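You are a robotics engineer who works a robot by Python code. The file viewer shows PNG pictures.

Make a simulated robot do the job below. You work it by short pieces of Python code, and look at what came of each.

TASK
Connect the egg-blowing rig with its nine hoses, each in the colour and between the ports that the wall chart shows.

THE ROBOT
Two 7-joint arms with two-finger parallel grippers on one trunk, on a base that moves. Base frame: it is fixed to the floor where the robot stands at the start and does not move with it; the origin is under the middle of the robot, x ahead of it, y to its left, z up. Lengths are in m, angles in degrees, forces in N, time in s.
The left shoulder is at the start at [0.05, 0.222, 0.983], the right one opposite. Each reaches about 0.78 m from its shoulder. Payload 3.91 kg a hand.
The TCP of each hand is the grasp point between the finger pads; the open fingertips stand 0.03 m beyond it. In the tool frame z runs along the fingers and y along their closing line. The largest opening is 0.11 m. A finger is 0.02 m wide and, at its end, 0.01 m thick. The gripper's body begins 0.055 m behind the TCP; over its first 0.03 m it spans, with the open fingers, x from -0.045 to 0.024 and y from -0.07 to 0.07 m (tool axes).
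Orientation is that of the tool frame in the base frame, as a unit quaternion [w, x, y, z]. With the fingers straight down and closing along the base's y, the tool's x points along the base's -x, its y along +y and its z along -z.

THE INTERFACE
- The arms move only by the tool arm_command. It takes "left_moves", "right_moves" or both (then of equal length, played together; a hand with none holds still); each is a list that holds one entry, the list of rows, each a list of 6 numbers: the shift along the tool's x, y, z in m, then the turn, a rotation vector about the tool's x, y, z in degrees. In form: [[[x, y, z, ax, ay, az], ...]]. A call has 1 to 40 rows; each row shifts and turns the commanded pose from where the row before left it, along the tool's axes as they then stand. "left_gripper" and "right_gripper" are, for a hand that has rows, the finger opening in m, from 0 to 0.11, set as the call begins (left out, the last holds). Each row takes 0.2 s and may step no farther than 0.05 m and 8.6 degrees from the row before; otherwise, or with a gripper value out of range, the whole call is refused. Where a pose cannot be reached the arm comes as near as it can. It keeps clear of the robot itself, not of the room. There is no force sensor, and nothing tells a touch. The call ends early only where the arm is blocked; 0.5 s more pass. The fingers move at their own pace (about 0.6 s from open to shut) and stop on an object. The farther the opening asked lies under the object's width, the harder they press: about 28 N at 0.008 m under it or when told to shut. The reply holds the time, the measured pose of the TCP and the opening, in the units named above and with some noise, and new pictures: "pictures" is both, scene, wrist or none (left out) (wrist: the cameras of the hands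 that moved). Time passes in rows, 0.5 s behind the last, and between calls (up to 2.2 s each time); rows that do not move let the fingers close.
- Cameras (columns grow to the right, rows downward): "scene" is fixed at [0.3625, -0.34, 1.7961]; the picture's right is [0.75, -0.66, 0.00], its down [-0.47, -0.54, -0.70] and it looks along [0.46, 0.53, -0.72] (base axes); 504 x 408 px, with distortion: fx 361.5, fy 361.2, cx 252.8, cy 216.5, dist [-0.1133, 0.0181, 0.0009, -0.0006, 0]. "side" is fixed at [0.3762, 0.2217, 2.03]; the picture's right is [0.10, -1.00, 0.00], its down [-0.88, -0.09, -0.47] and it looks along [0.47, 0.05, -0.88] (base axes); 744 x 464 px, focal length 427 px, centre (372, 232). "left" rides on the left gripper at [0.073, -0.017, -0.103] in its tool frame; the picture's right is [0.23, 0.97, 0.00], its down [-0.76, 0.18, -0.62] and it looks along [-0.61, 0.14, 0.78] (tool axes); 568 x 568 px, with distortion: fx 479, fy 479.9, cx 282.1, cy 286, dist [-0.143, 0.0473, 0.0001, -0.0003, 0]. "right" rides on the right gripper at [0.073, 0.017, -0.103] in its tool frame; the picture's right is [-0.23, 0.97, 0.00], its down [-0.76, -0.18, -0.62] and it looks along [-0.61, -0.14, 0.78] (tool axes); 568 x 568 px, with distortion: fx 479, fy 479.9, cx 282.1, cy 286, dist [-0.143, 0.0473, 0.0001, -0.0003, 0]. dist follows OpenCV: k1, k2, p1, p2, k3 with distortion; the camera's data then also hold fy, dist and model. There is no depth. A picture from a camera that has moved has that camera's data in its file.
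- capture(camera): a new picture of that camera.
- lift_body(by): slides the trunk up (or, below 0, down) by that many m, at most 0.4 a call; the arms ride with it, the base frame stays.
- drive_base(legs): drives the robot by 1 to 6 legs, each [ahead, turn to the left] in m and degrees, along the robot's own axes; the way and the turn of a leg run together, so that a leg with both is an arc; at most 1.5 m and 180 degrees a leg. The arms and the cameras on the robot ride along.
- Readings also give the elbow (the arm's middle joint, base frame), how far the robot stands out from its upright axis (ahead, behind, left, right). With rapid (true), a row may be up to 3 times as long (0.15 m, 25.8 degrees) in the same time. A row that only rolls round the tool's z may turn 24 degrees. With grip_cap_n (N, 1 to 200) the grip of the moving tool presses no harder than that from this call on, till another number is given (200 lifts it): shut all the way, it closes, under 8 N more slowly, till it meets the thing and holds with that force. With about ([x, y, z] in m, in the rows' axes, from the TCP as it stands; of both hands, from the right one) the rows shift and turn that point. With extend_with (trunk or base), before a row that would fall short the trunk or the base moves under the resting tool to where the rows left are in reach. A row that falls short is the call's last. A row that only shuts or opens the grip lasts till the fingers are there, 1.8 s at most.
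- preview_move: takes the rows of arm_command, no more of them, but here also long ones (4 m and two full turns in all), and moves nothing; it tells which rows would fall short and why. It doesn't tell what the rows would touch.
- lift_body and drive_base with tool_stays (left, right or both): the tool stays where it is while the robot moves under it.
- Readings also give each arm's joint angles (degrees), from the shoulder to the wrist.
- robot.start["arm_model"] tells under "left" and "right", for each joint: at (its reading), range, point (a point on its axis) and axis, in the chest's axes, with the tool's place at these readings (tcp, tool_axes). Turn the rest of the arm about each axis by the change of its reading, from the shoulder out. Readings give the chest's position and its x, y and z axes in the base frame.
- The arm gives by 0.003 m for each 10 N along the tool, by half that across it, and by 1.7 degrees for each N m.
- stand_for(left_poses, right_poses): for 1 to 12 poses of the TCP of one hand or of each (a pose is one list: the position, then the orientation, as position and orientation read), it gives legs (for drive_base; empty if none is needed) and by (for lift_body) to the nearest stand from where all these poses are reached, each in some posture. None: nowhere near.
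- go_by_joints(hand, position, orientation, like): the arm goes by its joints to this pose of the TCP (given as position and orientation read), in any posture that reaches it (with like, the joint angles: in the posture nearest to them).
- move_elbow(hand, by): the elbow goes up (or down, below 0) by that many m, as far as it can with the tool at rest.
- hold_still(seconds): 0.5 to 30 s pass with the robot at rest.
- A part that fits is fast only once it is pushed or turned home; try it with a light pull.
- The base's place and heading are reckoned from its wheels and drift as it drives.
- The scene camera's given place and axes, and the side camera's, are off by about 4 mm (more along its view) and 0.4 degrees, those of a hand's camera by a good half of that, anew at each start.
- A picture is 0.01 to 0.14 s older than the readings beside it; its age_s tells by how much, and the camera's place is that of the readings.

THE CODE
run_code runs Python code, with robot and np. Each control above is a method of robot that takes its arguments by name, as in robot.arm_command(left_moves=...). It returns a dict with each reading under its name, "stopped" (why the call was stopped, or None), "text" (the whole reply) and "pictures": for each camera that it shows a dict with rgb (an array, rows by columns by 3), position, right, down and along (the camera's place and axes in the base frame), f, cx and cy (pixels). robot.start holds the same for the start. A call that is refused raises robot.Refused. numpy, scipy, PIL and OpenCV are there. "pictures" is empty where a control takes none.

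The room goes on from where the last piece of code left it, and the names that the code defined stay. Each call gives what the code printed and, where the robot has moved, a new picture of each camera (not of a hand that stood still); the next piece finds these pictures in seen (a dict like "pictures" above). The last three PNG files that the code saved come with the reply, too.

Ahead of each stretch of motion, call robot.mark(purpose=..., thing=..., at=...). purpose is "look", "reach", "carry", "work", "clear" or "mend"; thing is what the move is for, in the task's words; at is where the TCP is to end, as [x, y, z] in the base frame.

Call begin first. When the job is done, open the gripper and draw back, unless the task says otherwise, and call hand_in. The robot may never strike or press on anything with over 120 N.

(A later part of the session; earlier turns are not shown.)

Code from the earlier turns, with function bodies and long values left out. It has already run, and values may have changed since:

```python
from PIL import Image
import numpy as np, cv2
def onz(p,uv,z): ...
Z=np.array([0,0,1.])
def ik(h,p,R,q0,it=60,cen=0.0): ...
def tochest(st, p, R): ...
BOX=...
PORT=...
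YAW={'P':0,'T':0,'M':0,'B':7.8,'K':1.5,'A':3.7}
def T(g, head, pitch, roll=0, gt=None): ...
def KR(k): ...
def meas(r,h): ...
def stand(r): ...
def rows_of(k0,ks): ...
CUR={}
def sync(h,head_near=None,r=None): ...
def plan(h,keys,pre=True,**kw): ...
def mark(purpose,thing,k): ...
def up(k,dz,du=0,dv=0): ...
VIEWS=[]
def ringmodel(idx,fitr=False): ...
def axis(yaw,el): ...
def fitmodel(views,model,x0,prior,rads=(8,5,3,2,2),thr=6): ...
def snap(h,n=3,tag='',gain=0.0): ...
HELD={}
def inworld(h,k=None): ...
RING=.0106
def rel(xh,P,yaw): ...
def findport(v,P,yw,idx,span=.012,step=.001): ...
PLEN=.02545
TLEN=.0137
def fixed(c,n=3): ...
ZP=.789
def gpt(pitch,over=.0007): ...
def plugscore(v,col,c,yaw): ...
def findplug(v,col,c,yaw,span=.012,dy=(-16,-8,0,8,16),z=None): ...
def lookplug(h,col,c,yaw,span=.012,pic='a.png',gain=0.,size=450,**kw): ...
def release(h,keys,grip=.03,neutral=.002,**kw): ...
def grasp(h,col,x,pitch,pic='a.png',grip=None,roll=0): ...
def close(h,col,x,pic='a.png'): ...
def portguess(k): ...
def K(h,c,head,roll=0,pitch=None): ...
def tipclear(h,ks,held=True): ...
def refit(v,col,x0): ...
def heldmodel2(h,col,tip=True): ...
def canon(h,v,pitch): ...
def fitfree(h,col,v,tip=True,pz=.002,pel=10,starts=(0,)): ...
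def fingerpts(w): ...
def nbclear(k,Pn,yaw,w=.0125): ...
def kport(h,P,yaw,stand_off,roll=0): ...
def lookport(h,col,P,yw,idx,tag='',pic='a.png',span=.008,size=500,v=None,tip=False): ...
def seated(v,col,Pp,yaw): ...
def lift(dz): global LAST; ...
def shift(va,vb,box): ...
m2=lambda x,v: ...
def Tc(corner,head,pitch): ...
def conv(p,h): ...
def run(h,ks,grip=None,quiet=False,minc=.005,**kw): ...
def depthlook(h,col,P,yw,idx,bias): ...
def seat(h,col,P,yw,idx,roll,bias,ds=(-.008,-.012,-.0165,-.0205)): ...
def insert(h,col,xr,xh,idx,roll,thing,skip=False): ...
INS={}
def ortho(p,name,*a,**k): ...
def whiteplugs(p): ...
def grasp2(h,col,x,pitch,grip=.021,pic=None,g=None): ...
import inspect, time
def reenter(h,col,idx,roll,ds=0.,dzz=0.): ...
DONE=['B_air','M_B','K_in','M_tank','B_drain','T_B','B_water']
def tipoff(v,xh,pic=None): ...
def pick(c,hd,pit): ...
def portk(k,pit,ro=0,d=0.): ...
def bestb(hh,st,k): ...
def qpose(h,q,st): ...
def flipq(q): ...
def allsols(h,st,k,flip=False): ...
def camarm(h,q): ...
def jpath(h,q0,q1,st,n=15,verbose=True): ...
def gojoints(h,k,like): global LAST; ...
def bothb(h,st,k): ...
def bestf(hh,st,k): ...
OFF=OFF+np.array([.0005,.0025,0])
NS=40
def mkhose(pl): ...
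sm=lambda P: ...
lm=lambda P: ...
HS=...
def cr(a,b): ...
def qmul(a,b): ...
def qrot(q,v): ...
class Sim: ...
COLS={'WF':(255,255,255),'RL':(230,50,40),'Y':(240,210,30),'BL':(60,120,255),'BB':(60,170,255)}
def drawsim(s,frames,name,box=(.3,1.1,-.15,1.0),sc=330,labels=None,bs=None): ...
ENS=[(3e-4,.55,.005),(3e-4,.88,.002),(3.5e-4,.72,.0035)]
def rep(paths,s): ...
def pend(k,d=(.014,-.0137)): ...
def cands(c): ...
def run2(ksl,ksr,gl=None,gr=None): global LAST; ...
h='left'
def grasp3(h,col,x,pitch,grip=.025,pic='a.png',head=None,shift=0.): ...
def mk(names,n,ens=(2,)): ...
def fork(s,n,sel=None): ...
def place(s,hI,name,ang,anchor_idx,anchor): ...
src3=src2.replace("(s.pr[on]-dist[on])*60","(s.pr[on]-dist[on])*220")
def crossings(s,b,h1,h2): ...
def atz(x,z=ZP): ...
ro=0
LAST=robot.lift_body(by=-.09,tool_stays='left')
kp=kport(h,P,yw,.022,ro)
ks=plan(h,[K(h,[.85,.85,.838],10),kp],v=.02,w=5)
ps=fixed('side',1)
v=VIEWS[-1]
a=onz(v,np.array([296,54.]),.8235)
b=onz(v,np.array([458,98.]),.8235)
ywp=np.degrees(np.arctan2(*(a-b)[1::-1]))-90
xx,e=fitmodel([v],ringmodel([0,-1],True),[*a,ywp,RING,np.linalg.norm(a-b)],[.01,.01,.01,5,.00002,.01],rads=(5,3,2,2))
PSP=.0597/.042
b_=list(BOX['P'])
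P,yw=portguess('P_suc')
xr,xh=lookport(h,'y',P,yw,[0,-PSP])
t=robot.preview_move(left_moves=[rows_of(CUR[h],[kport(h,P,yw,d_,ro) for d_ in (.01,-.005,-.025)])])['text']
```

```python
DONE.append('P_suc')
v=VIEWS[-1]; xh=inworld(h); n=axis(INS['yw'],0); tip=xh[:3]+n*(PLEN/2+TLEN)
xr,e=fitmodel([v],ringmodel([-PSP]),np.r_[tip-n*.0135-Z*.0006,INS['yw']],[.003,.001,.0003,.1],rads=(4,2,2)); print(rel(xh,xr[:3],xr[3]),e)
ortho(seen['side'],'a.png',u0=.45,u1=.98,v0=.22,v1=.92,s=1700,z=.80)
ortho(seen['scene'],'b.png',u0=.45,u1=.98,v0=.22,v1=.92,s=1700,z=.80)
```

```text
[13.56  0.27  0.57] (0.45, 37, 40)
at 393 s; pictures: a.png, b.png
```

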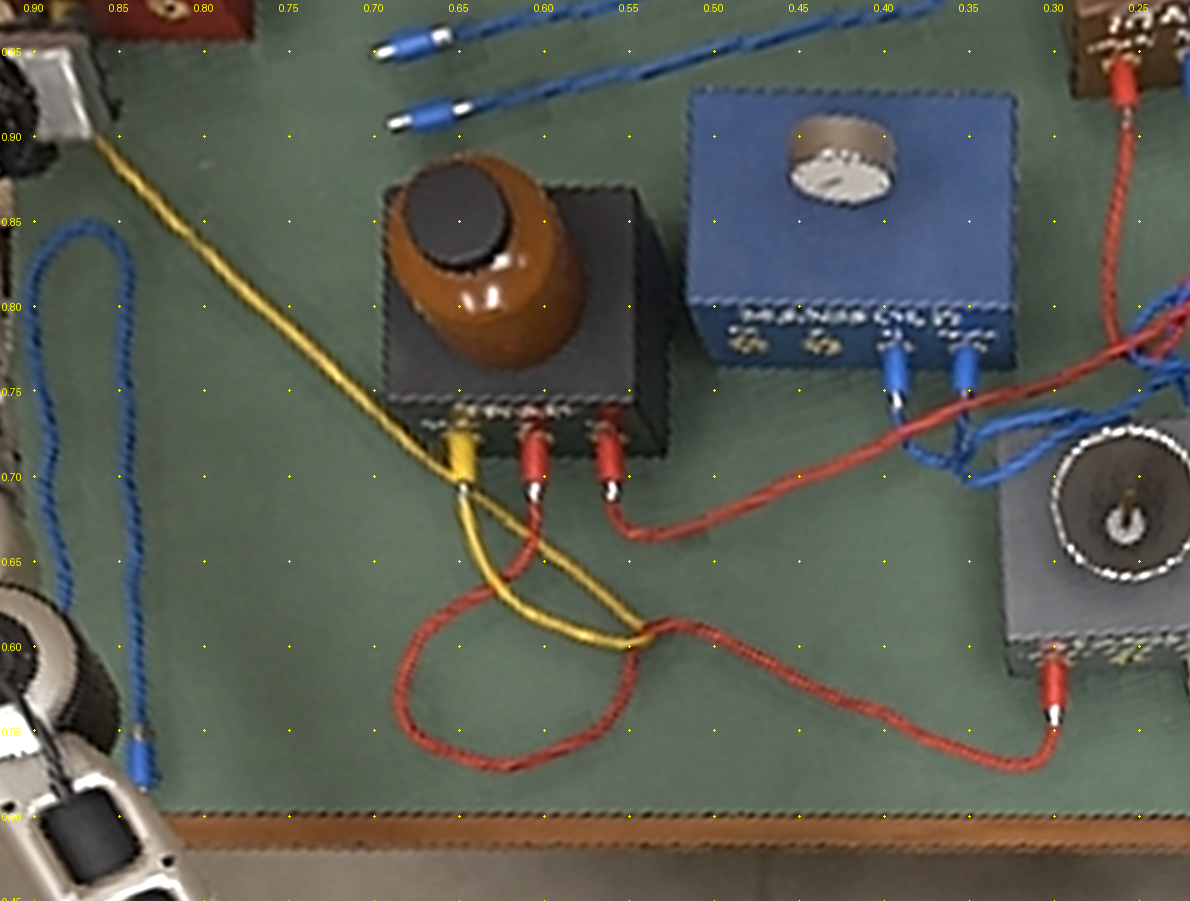

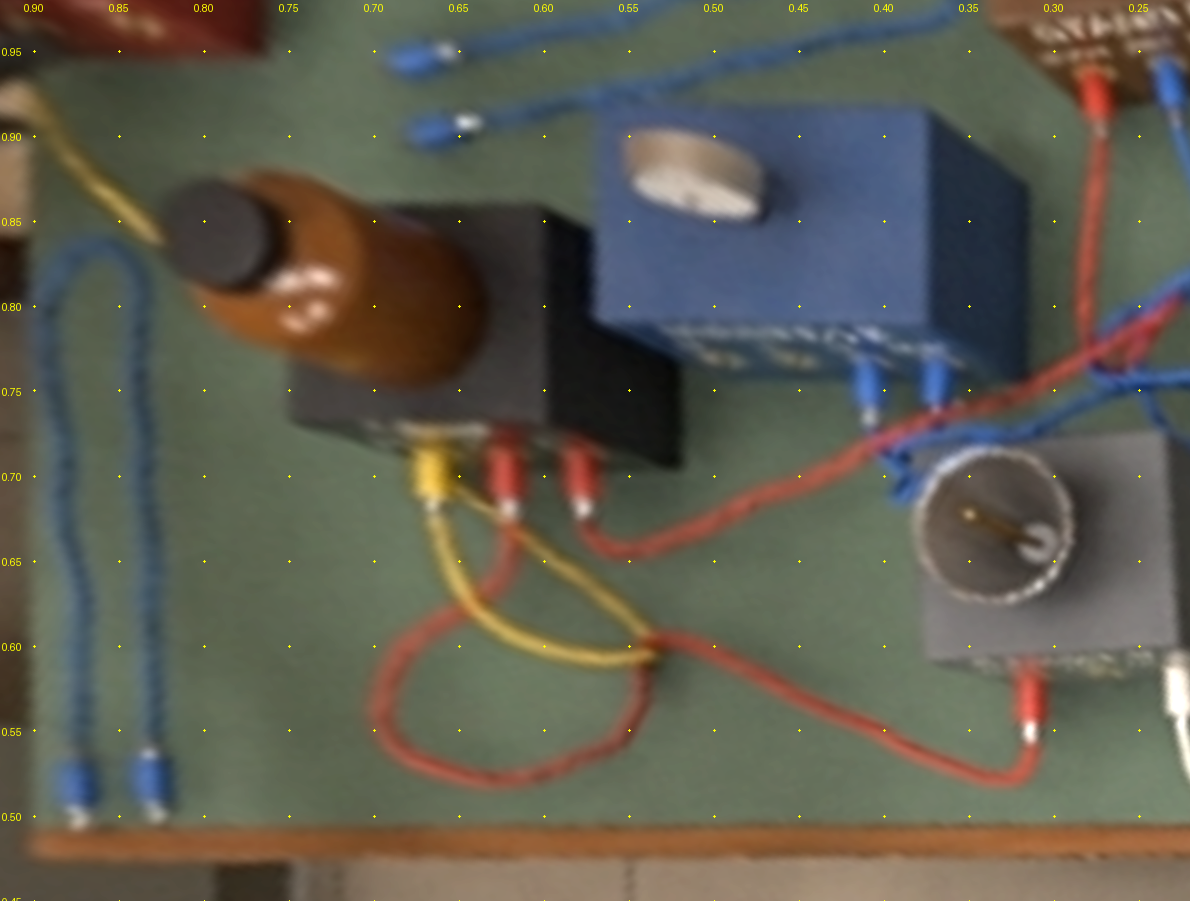

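```python
STAT={}
def mkstat(name,pl,col):
    pl=np.array(pl); X=mkhose(pl[:,:2]); d=np.linalg.norm(X[:,None,:2]-pl[None,:,:2],axis=2); S_=np.r_[0,np.cumsum(np.linalg.norm(np.diff(pl[:,:2],axis=0),axis=1))]; s_=np.r_[0,np.cumsum(np.linalg.norm(np.diff(X[:,:2],axis=0),axis=1))]
    HS[name]=X; STAT[name]=np.interp(s_/s_[-1],S_/S_[-1],pl[:,2]); COLS[name]=col
mkstat('R2',[(.729,.595,.8235),(.679,.595,.8235),(.65,.603,.82),(.625,.635,.815),(.595,.672,.82),(.56,.678,.82),(.533,.645,.815),(.528,.61,.81),(.548,.565,.805),(.59,.545,.80),(.612,.52,.803),(.585,.46,.81),(.555,.39,.815),(.527,.325,.82),(.53,.303,.8235),(.545,.294,.8235),(.595,.297,.8235)],(200,90,90))
mkstat('Y2',[(.729,.637,.8235),(.679,.637,.8235),(.64,.63,.825),(.61,.59,.82),(.60,.545,.81),(.615,.548,.795),(.665,.605,.80),(.712,.665,.805),(.80,.76,.812),(.89,.85,.82),(.926,.863,.8235),(.976,.863,.8235)],(190,170,60))
STAT['TB']=np.interp(-HS['TB'][:,1],[-.55,-.45,-.33],[.8235,.833,.85])
def mk(names,n,ens=(2,)):
    E=np.array([ENS[e] for i in range(n) for e in ens]); s=Sim(names,B=len(E),EI=E[:,0],mu=E[:,1],mp=E[:,2]); s.ne=len(ens); s.free=np.ones((len(names),1),np.float32)
    for i,nm in enumerate(names):
        if nm in STAT: s.free[i]=0; s.x[2,:,i]=STAT[nm]
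    s.run(.2); s.hist=[]; return s
src4=src3.replace("need=np.where(ontab","need=np.where(ontab"); 
import types
_pairs=Sim.pairs
def pairs(s):
    _pairs(s)
    if np.ndim(s.free):
        fr=np.broadcast_to(s.free[None],(s.B,s.H,NS+3)).ravel(); k=(fr[s.pi]+fr[s.pj])>0; s.pi,s.pj,s.pr=s.pi[k],s.pj[k],s.pr[k]
Sim.pairs=pairs
MA=pend('M_A'); AA=pend('A_air'); t0=time.time(); Sim.muh=1.2
def blc(v0):
    st_=[(.535,v0-.005,.82,-165)]
    return {'M dir':st_+[(.56,.74,.87,-100),(.60,.56,.88,-60),(.66,.45,.875,-15),(.715,.43,.85,-2)]+MA,
    'M fwd':[(.55,v0-.01,.82,-160),(.63,.77,.87,-80),(.66,.60,.90,-60),(.68,.46,.88,-15),(.718,.43,.85,-2)]+MA,
    'M near':st_+[(.49,.74,.86,-100),(.50,.52,.87,-70),(.62,.44,.875,-15),(.715,.43,.85,-2)]+MA,
    'M high':[(.54,v0-.005,.88,-165),(.58,.74,.98,-100),(.62,.56,.98,-60),(.68,.45,.90,-15),(.718,.43,.85,-2)]+MA,
    'M CW':[(.535,v0,.82,170),(.56,.76,.87,90),(.60,.56,.88,40),(.66,.44,.875,5),(.715,.43,.85,-2)]+MA,
    'A dir':st_+[(.56,.74,.87,-100),(.55,.5,.88,-80),(.50,.30,.87,-30),(.525,.255,.84,0)]+AA}
for en,v0,nm in ((1,.843,'a.png'),(0,.886,'b.png')):
    C=blc(v0); s=mk(['BL','R2','Y2','TB'],len(C),(0,1)); s.carry(0,en,rep(list(C.values()),s),5,1.0)
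    for k,a in zip(rep(list(C),s),s.plug(0,1-en)): print(en,k,np.round(a,2))
    drawsim(s,[0],nm,box=(.3,.95,.15,1.0),sc=380,labels=rep(list(C),s))
print(time.time()-t0)
```

```text
1 M dir [  0.52   0.93   0.78 105.31  -9.14]
1 M dir [  0.51   0.93   0.79 114.69  -1.  ]
1 M fwd [  0.51   0.93   0.78 109.99  -8.85]
1 M fwd [  0.5    0.94   0.79 123.1   -1.3 ]
1 M near [  0.47   0.65   0.52 117.3  -88.65]
1 M near [  0.48   0.94   0.79 119.52  -0.49]
1 M high [  0.51   0.93   0.78 112.95  -8.77]
1 M high [  0.5    0.93   0.79 125.6   -0.92]
1 M CW [  0.52   0.88   0.79 112.35   0.  ]
1 M CW [  0.55   0.9    0.78 107.88 -12.18]
1 A dir [ 0.53  0.82  0.79 73.57  0.  ]
1 A dir [ 0.5   0.78  0.79 78.85  0.  ]
0 M dir [  0.48   0.84   0.78 112.    -9.87]
0 M dir [  0.51   0.86   0.79 113.97   0.  ]
0 M fwd [  0.52   0.86   0.79 117.95   0.  ]
0 M fwd [  0.54   0.86   0.79 118.9    0.  ]
0 M near [  0.47   0.84   0.77 105.94 -18.77]
0 M near [  0.43   0.8    0.7  125.42 -48.25]
0 M high [  0.48   0.83   0.78 116.11  -9.58]
0 M high [  0.49   0.85   0.79 122.32  -3.39]
0 M CW [  0.49   0.86   0.78 116.5  -21.01]
0 M CW [  0.48   0.85   0.78 120.07 -14.27]
0 A dir [  0.44   0.29   0.21 114.7  -75.74]
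0 A dir [  0.46   0.79   0.75 128.78 -34.14]
29.96971082687378
at 393 s; pictures: a.png, b.png
```

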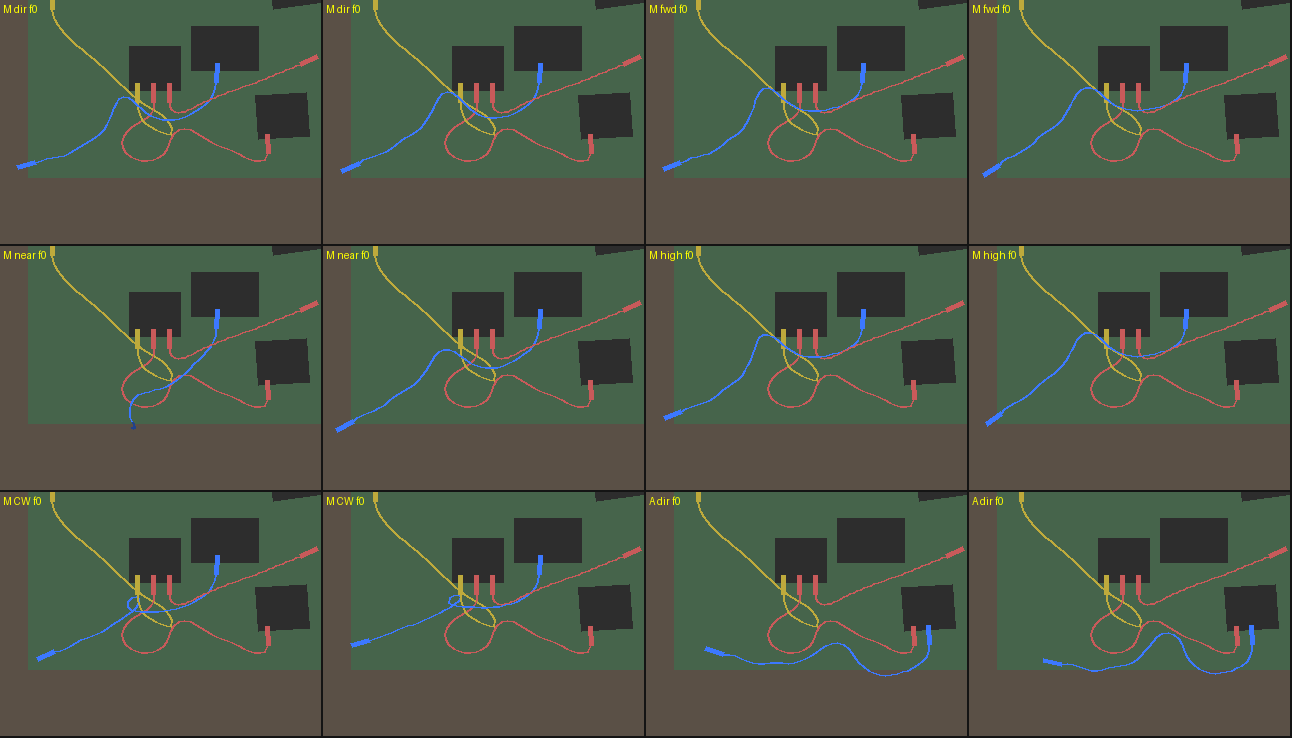

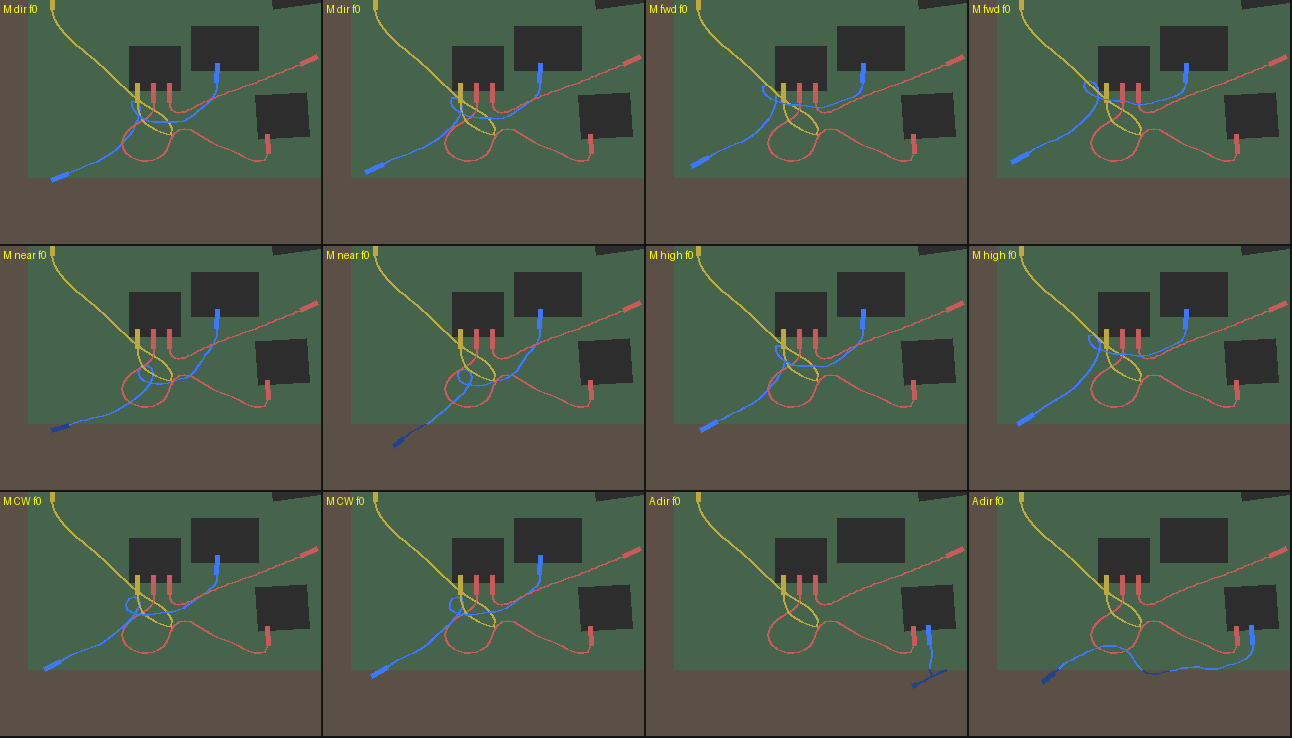

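```python
t0=time.time()
def blc(v0):
    endM=[(.68,.455,.878,8),(.718,.43,.85,-2)]+MA
    return {'CW fwd':[(.55,v0,.815,175),(.63,.78,.86,100),(.65,.60,.895,45)]+endM,
    'CW push':[(.56,v0,.80,182),(.62,v0-.01,.81,175),(.655,.77,.86,95),(.65,.60,.895,45)]+endM,
    'CW push2':[(.56,v0,.80,182),(.64,v0-.02,.81,165),(.72,.78,.87,100),(.655,.62,.90,45)]+endM,
    'CW early':[(.56,v0,.815,170),(.62,v0-.02,.84,90),(.64,.76,.87,20),(.65,.60,.895,5)]+endM,
    'CW late':[(.56,v0,.81,182),(.62,.78,.86,165),(.61,.60,.895,120),(.63,.48,.89,50)]+endM,
    'CCW push':[(.56,v0,.80,-178),(.62,v0-.01,.81,-170),(.66,.77,.87,-80),(.66,.60,.90,-60),(.68,.46,.88,-15),(.718,.43,.85,-2)]+MA}
for en,v0,nm in ((1,.843,'a.png'),(0,.886,'b.png')):
    C=blc(v0); s=mk(['BL','R2','Y2','TB'],len(C),(0,1)); s.carry(0,en,rep(list(C.values()),s),5,1.0)
    A=s.plug(0,1-en)
    for j,k in enumerate(C): print(en,k,np.round(A[2*j],2),np.round(A[2*j+1],2))
    drawsim(s,[0],nm,box=(.3,.95,.15,1.0),sc=380,labels=rep(list(C),s))
print(time.time()-t0)
```

```text
1 CW fwd [  0.53   0.9    0.79 153.19   0.  ] [  0.53   0.9    0.79 145.98   0.  ]
1 CW push [  0.53   0.9    0.79 153.41   0.  ] [  0.53   0.9    0.79 146.46   0.  ]
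1 CW push2 [  0.53   0.9    0.79 154.27   0.  ] [  0.53   0.9    0.79 144.76   0.  ]
1 CW early [  0.53   0.9    0.79 151.56   0.  ] [  0.54   0.9    0.78 102.12 -10.58]
1 CW late [  0.52   0.89   0.79 109.58   0.  ] [  0.53   0.88   0.79 102.2    0.  ]
1 CCW push [  0.47   0.88   0.77 126.17 -18.98] [  0.5    0.94   0.79 124.05  -1.27]
0 CW fwd [  0.51   0.84   0.79 120.66   0.  ] [  0.51   0.85   0.79 116.47   0.  ]
0 CW push [  0.54   0.87   0.79 108.55   0.  ] [  0.54   0.86   0.79 108.68   0.  ]
0 CW push2 [  0.56   0.87   0.79 105.38   0.  ] [  0.54   0.86   0.79 109.11   0.  ]
0 CW early [  0.51   0.85   0.79 118.51   0.  ] [  0.5    0.83   0.79 122.28   0.  ]
0 CW late [  0.51   0.85   0.79 115.54   0.  ] [  0.48   0.8    0.79 126.35  -1.4 ]
0 CCW push [  0.53   0.86   0.79 114.66   0.  ] [  0.54   0.87   0.79 115.37   0.  ]
33.31889748573303
at 393 s; pictures: a.png, b.png
```

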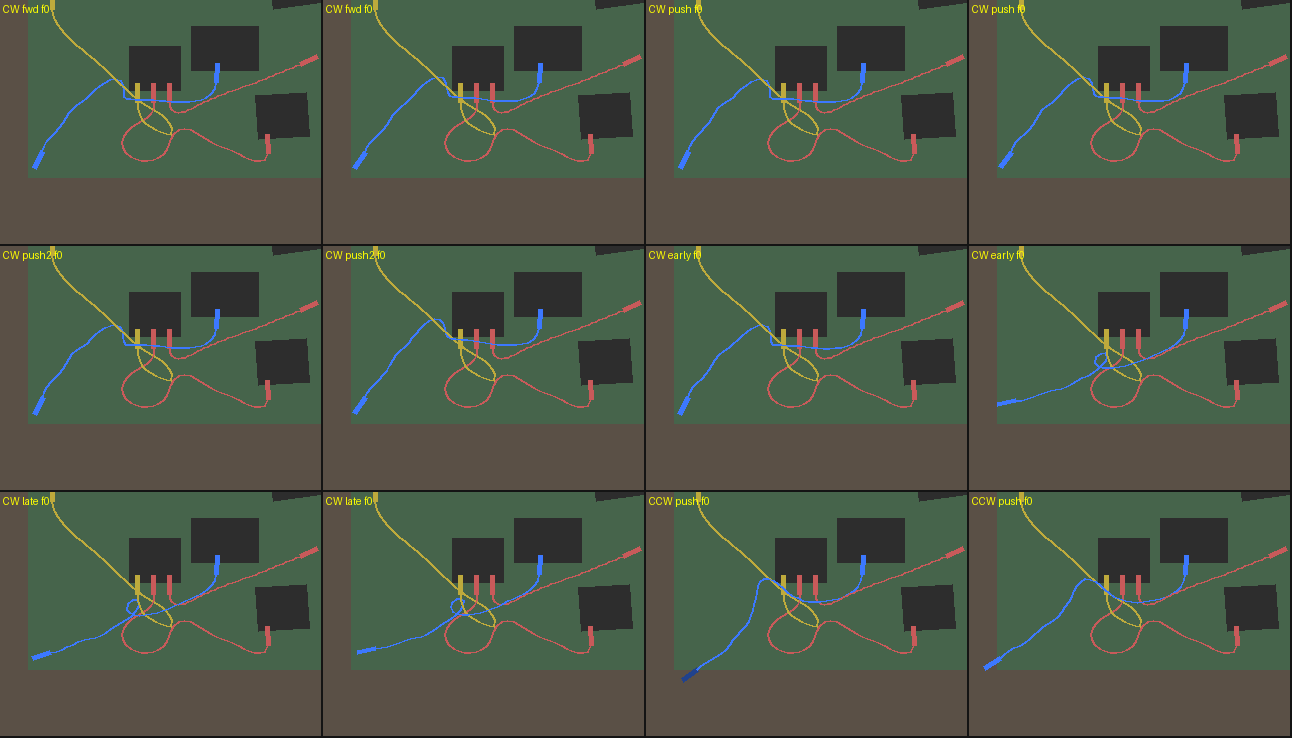

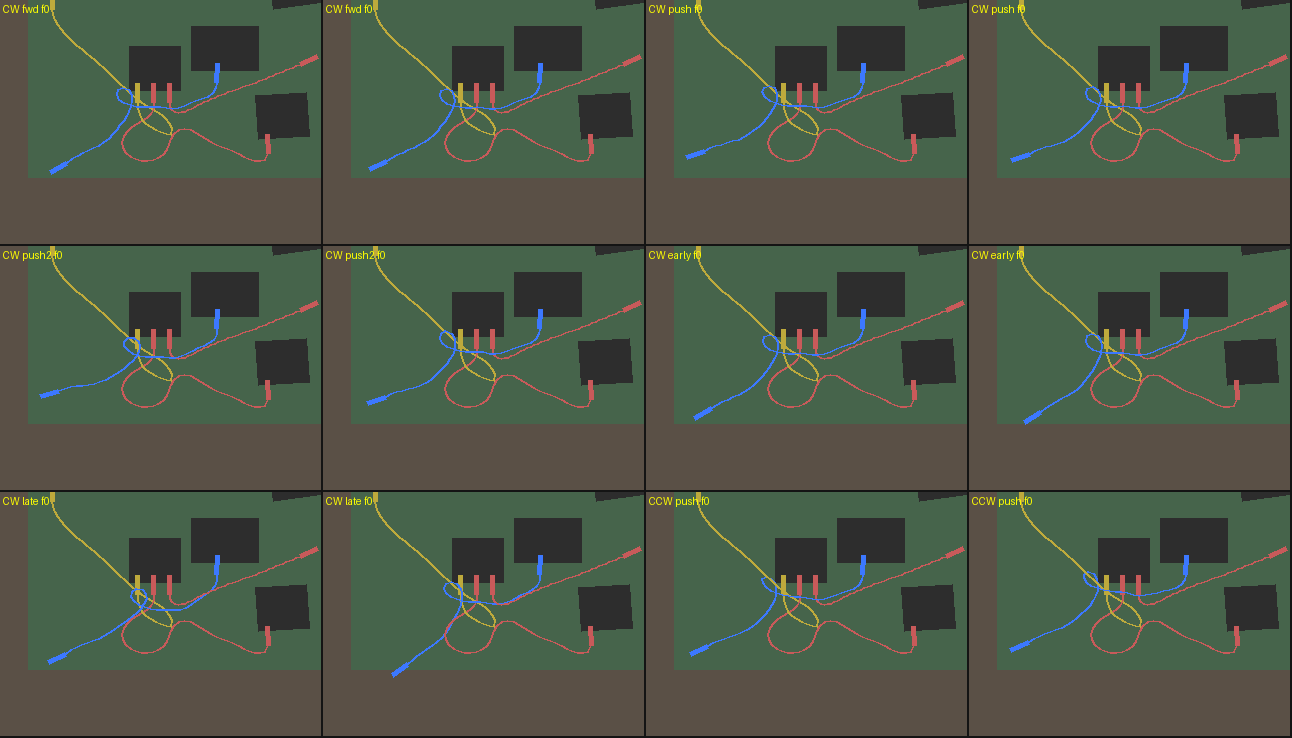

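```python
t0=time.time()
S1=fork(s,1,[2,3,4,5]); S1.carry(0,1,[[(p[0],p[1],.83,p[3]),(.56,.70,.88,80),(.54,.48,.885,50),(.50,.30,.87,15),(.52,.252,.84,3)]+AA for p in S1.plug(0,1)],5,1.); drawsim(S1,[0],'a.png',box=(.3,.95,.15,1.0),sc=380)
st=stand(LAST); pit=37
def fsol(k,st=st):
    b=bestf('left',st,k); return (round(float(b[0])),None if b[1] is None else np.round(b[1]))
for nm,k in [('bL1',T([.529,.886,ZP],183,pit)),('mid',T([.70,.78,.87],100,pit)),('mid2',T([.655,.62,.90],45,pit)),('MA',portk('M_A',pit,0,.028)),('MA0',portk('M_A',pit,0,-.008)),('bL2',T([.545,.865,ZP],107,pit)),('m3',T([.56,.70,.88],80,pit)),('m4',T([.54,.48,.885],50,pit)),('Aa',portk('A_air',pit,0,.028))]:
    print(nm,[fsol(k,st[:3]+(z,)) for z in (1.043,1.13,1.22)])
print(time.time()-t0)
```

```text
bL1 [(19, array([ 13., 104., -48.,  82., 116., -96.,   7.])), (24, array([ 19.,  92., -56.,  75., 108., -91.,   7.])), (34, array([ 44.,  79., -94.,  60., 112., -81.,   1.]))]
mid [(0, array([ 111.,   71., -117.,   90.,   74., -112.,  -41.])), (0, array([  72.,   70.,  -83.,   87.,   62., -109.,  -39.])), (0, array([  55.,   64.,  -74.,   79.,   55., -101.,  -38.]))]
mid2 [(9, array([ 120.,   64., -117.,  125.,   71., -106.,  -54.])), (14, array([  99.,   65., -113.,  125.,   57., -101.,  -48.])), (21, array([  81.,   61., -110.,  118.,   45.,  -94.,  -44.]))]
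MA [(33, array([ 88.,  47., -96., 108.,  49., -82., -89.])), (40, array([ 77.,  44., -98., 103.,  38., -75., -85.])), (47, array([ 63.,  40., -96.,  92.,  27., -68., -83.]))]
MA0 [(37, array([ 87.,  45., -95., 100.,  50., -78., -95.])), (44, array([ 77.,  43., -97.,  94.,  40., -71., -90.])), (52, array([ 64.,  38., -95.,  84.,  31., -63., -88.]))]
bL2 [(23, array([ 22., 106., -50., 119.,  74., -92., -24.])), (27, array([ 26.,  94., -64., 111.,  64., -88., -20.])), (37, array([  51.,   82., -100.,   99.,   59.,  -78.,  -15.]))]
m3 [(1, array([ 136.,   72., -138.,  134.,   85., -114.,  -20.])), (4, array([  97.,   75., -115.,  132.,   68., -111.,  -17.])), (14, array([  75.,   70., -111.,  123.,   57., -101.,  -13.]))]
m4 [(18, array([ 124.,   24., -121.,  124.,   99.,  -97.,  -15.])), (19, array([ 108.,   23., -123.,  123.,   85.,  -96.,   -8.])), (18, array([  89.,   23., -123.,  115.,   69.,  -97.,   -6.]))]
Aa [(23, array([ 101.,    0., -109.,   99.,   69.,  -92.,  -51.])), (22, array([  88.,   -1., -113.,   94.,   56.,  -91.,  -49.])), (23, array([  68.,   -0., -109.,   83.,   37.,  -90.,  -55.]))]
13.117242574691772
at 393 s; pictures: a.png
```

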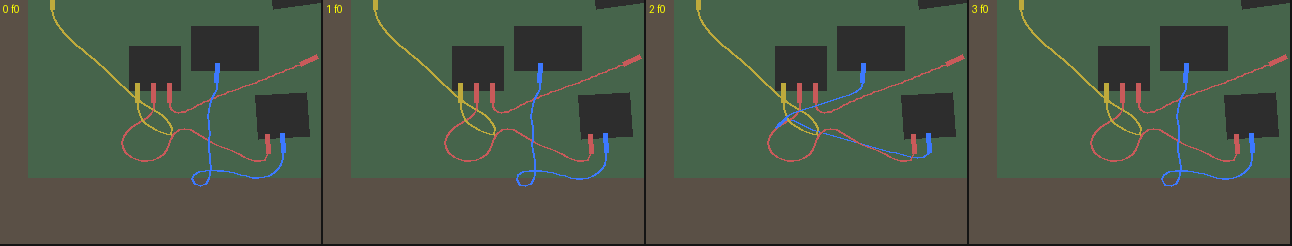

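```python
kA=np.r_[.84,.85,.895,5,40,0]
ks=release(h,[kA],v=.03,w=6); tipclear(h,ks[4:],False)
t=robot.preview_move(left_moves=[rows_of(CUR[h],ks)])['text']; assert t.startswith('every'),t
mark('clear','yellow hose plug in pump SUCTION',up(kA,.175))
r=run(h,ks,grip=.027)
v=snap(h); print(seated(v,'y',portguess('P_suc')[0],YAW['P']))
lift(.175); st=stand(LAST); q0=np.array(LAST['left_joint angles'],float); print(q0,CUR)
cB=np.array([.529,.886,ZP]); g=T(cB,183,pit); kB=up(g,.10,.01,0); kB[4]=32
b=bestf('left',st,kB); print(b); qB=b[1]; jpath(h,q0,qB,st,11)
```

```text
rows 8 hand (np.float64(0.038), 'Pm:cam', 0) arm 0.115 margin 24 bad [] q [  94.   89.  -95.   76. -105.   52.   24.]
fingers/plug (0.041, 'P', 0)
t=395.5 err mm [-0.6  1.  -1. ] deg [ 0.05 -0.21 -0.14] w=0.0268 q=[104.0, 88.5, -105.2, 76.2, -104.6, 51.2, 24.0] zc=1.0438 stop=None
(array([14.21, -1.98, -0.05]), array([ 1.6, -0.1]), (0.05, 39, 52))
trunk [0.2309, 0.4163, 1.2166] [-0.46, 0.022] None
[ 106.2   88.5 -107.4   76.2 -104.5   51.3   23.9] {'right': array([  0.4084,   0.0305,   1.0359, -14.8911,  29.4803,  -0.1457]), 'left': array([ 0.8399,  0.8505,  1.0692,  4.9708, 40.2118, -0.0039])}
(np.float64(27.915571039217554), array([ 18.9141,  95.481 , -55.8816,  78.457 , 109.5237, -87.0844,   7.6069]))
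(array([0.84 , 0.852, 1.068]), 0.188, 0.14, np.float64(0.252), array([ 0.64,  0.06, -0.76]))
(array([0.849, 0.803, 1.066]), 0.169, 0.129, np.float64(0.241), array([ 0.71, -0.23, -0.67]))
(array([0.861, 0.783, 1.081]), 0.169, 0.128, np.float64(0.232), array([ 0.8 , -0.36, -0.48]))
(array([0.874, 0.796, 1.097]), 0.178, 0.13, np.float64(0.226), array([ 0.9 , -0.31, -0.31]))
(array([0.881, 0.839, 1.096]), 0.173, 0.126, np.float64(0.222), array([ 0.96, -0.12, -0.23]))
(array([0.871, 0.894, 1.071]), 0.167, 0.113, np.float64(0.221), array([ 0.95,  0.14, -0.29]))
(array([0.837, 0.945, 1.026]), 0.177, 0.131, np.float64(0.221), array([ 0.81,  0.37, -0.46]))
(array([0.778, 0.973, 0.971]), 0.181, 0.157, np.float64(0.223), array([ 0.54,  0.5 , -0.68]))
(array([0.702, 0.971, 0.925]), 0.153, 0.11, np.float64(0.225), array([ 0.17,  0.46, -0.87]))
(array([0.623, 0.939, 0.902]), 0.137, 0.081, np.float64(0.228), array([-0.21,  0.26, -0.94]))
(array([0.555, 0.887, 0.911]), 0.147, 0.096, np.float64(0.23), array([-0.53, -0.03, -0.85]))
at 398 s; pictures: scene, right, left, side
```

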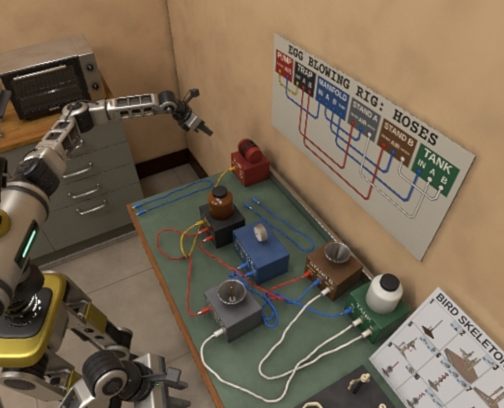

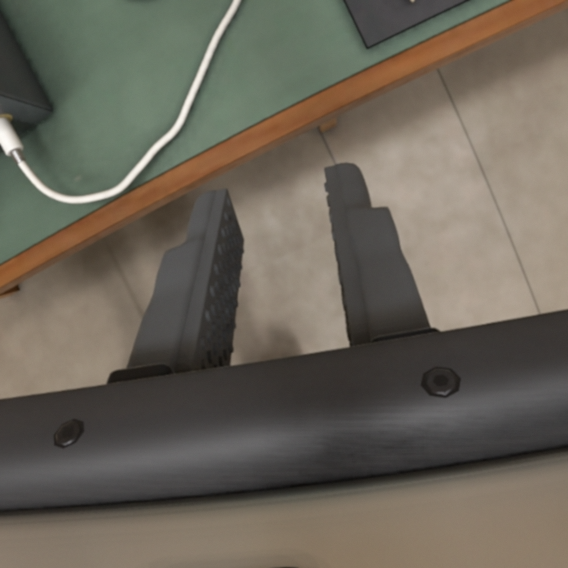

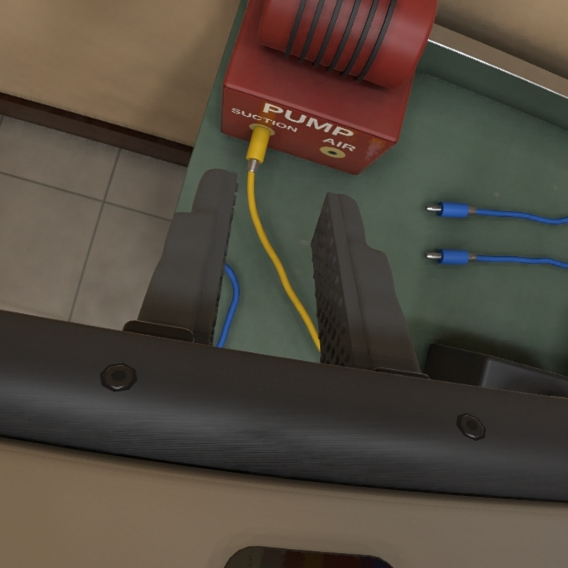

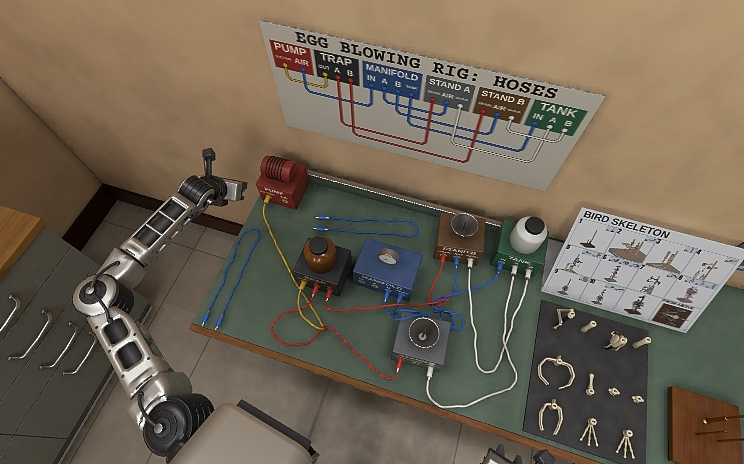

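```python
pc,Rc_=tochest(st,kB[:3],KR(kB)); qB,o=ik(h,pc,Rc_,[50,92,-88,78,110,-84,6],50,0.); o_=jpath(h,q0,qB,st,11,verbose=False); print(np.round(qB),min(a[2] for a in o_),min(a[1] for a in o_))
mark('reach','outer plug of the left blue hose',g)
r=gojoints(h,kB,qB)
x=lookplug(h,'b',cB,183,gain=.7,span=.01)
```

```text
[ 52.  94. -85.  78. 106. -90.   9.] 0.082 0.138
t 403.2 err [-0.1  0.4 -0.6] [ 0.  -0.1  0.1] [73.0, 94.1, -104.9, 77.9, 104.1, -90.7, 8.7] None [0.2318, 0.4157, 1.222]
plug [  0.5314   0.8818   0.7903 183.5481] r 6.64 (0.03, 52, 52) above corner -89.9 err [-0.3  0.5 -0.1  0.1 -0.1  0. ]
at 403 s; pictures: scene, left, side, a.png
```

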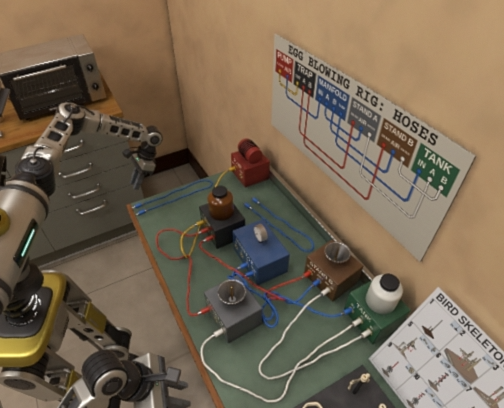

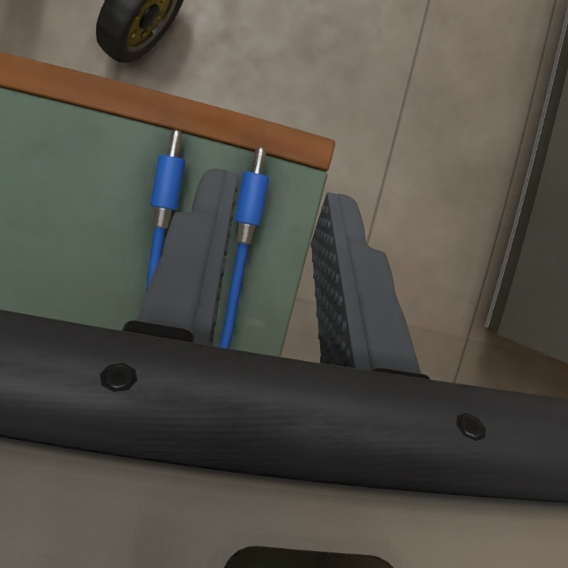

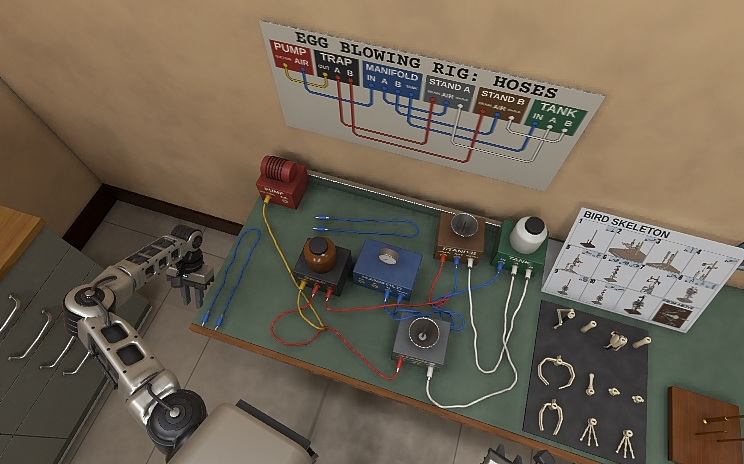

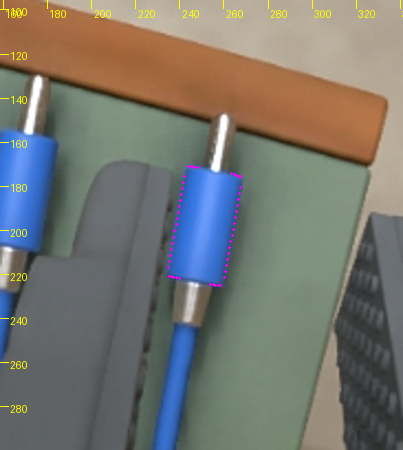

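```python
print(onz(VIEWS[-1],np.array([325,175.]),.7825),onz(VIEWS[-1],np.array([282,350.]),.7825))
x,ok=grasp3(h,'b',atz(x),pit,grip=None)
```

```text
[0.5086 0.9175 0.7825] [0.6071 0.9184 0.7825]
rows 8 hand (np.float64(0.045), 'table:body', 7) arm 0.128 margin 25 bad [] q [ 47.  78. -97.  60. 113. -81.   2.]
t=405.1 err mm [ 1.5 -2.  -2.8] deg [ 0.05 -0.16  0.15] w=0.0268 q=[58.0, 77.0, -112.0, 58.9, 117.8, -78.8, 0.3] zc=1.222 stop=None
plug [  0.5299   0.8829   0.7877 183.0969] r 6.77 (0.03, 52, 52) above corner 6.7 err [ 0.8 -1.4 -1.3  0.1 -0.1 -0. ]
t=405.7 err mm [ 1.3 -1.8 -2.9] deg [ 0.05 -0.16  0.15] w=0.0125 q=[58.0, 77.1, -112.0, 58.9, 117.8, -78.8, 0.3] zc=1.2219 stop=None
held (array([-0.0004, -0.0002,  0.0286]), array([ 0.7983, -0.0039,  0.6022])) (0.22, 32, 32) [ 0.5 -0.1  0.2  0.2 -0.1]
at 406 s; pictures: scene, left, side, a.png
```

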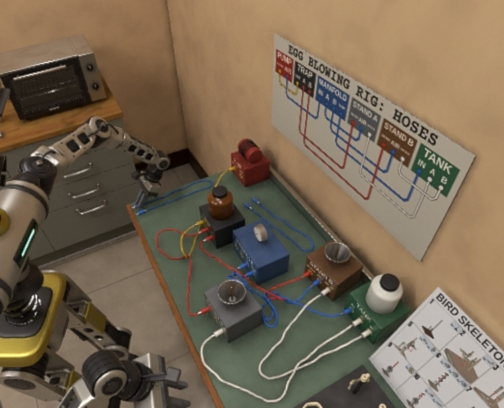

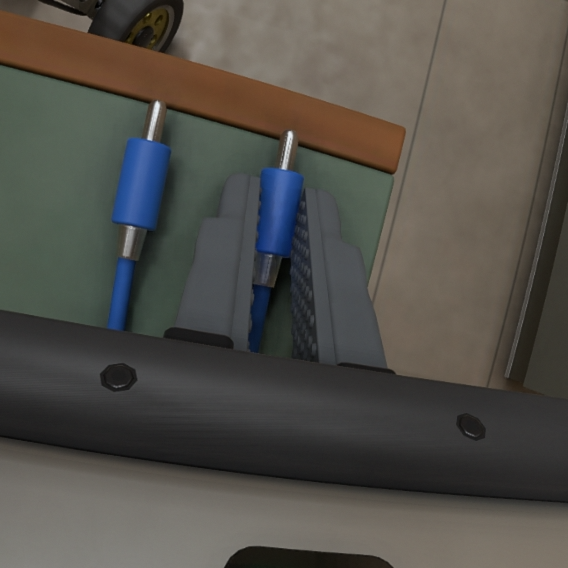

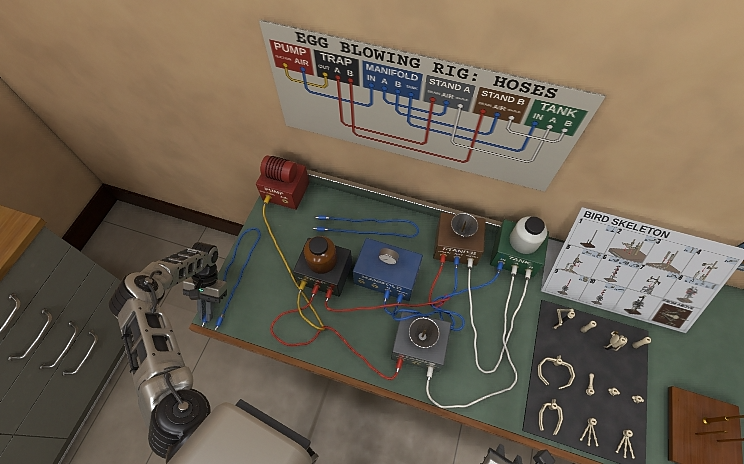

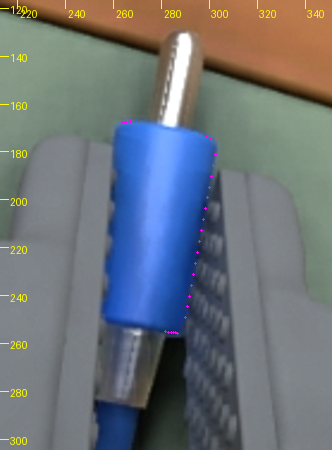

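```python
import inspect
print({k:np.round(v,4) for k,v in PORT.items()}, YAW)
print(CUR, HELD, stand(LAST))
ps=fixed('side'); pc=fixed('scene')
Image.fromarray(ps['rgb']).resize((1488,928),Image.BICUBIC).save('a.png')
Image.fromarray(pc['rgb']).resize((1260,1020),Image.BICUBIC).save('b.png')
```

```text
{'P_suc': array([0.9597, 0.8669, 0.8352]), 'P_air': array([0.9595, 0.8072, 0.8362]), 'T_out': array([0.7114, 0.6403, 0.8315]), 'T_A': array([0.7109, 0.5983, 0.831 ]), 'T_B': array([0.7105, 0.5563, 0.827 ]), 'M_in': array([0.7657, 0.4747, 0.8306]), 'M_A': array([0.7644, 0.4327, 0.8284]), 'M_B': array([0.7632, 0.3907, 0.8275]), 'M_tank': array([0.762 , 0.3487, 0.8248]), 'B_drain': array([0.9252, 0.261 , 0.8274]), 'B_air': array([0.9305, 0.2193, 0.8298]), 'B_water': array([0.9358, 0.1776, 0.8288]), 'K_in': array([0.9532, 0.0838, 0.8309]), 'K_A': array([0.9527, 0.0418, 0.829 ]), 'K_B': array([ 0.9522, -0.0002,  0.8258]), 'A_drain': array([0.5783, 0.3008, 0.829 ]), 'A_air': array([0.5805, 0.2589, 0.8268]), 'A_water': array([0.5827, 0.2169, 0.8261])} {'P': np.float64(-0.25721451330281425), 'T': np.float64(-0.641654248189566), 'M': -1.7, 'B': 7.3, 'K': -0.7, 'A': 3.0}
{'right': array([  0.4084,   0.0305,   1.0359, -14.8911,  29.4803,  -0.1457]), 'left': array([  0.5473,   0.8829,   0.811 , 183.5481,  37.    ,   0.    ])} {'right': (array([-0.0017,  0.0003,  0.0274]), array([ 0.8188, -0.0209,  0.5736])), 'left': (array([-0.0004, -0.0002,  0.0286]), array([ 0.7983, -0.0039,  0.6022]))} (np.float64(0.13792243257958633), np.float64(0.45553828883127867), np.float64(-25.869454972908006), np.float64(1.2219))
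at 406 s; pictures: a.png, b.png
```

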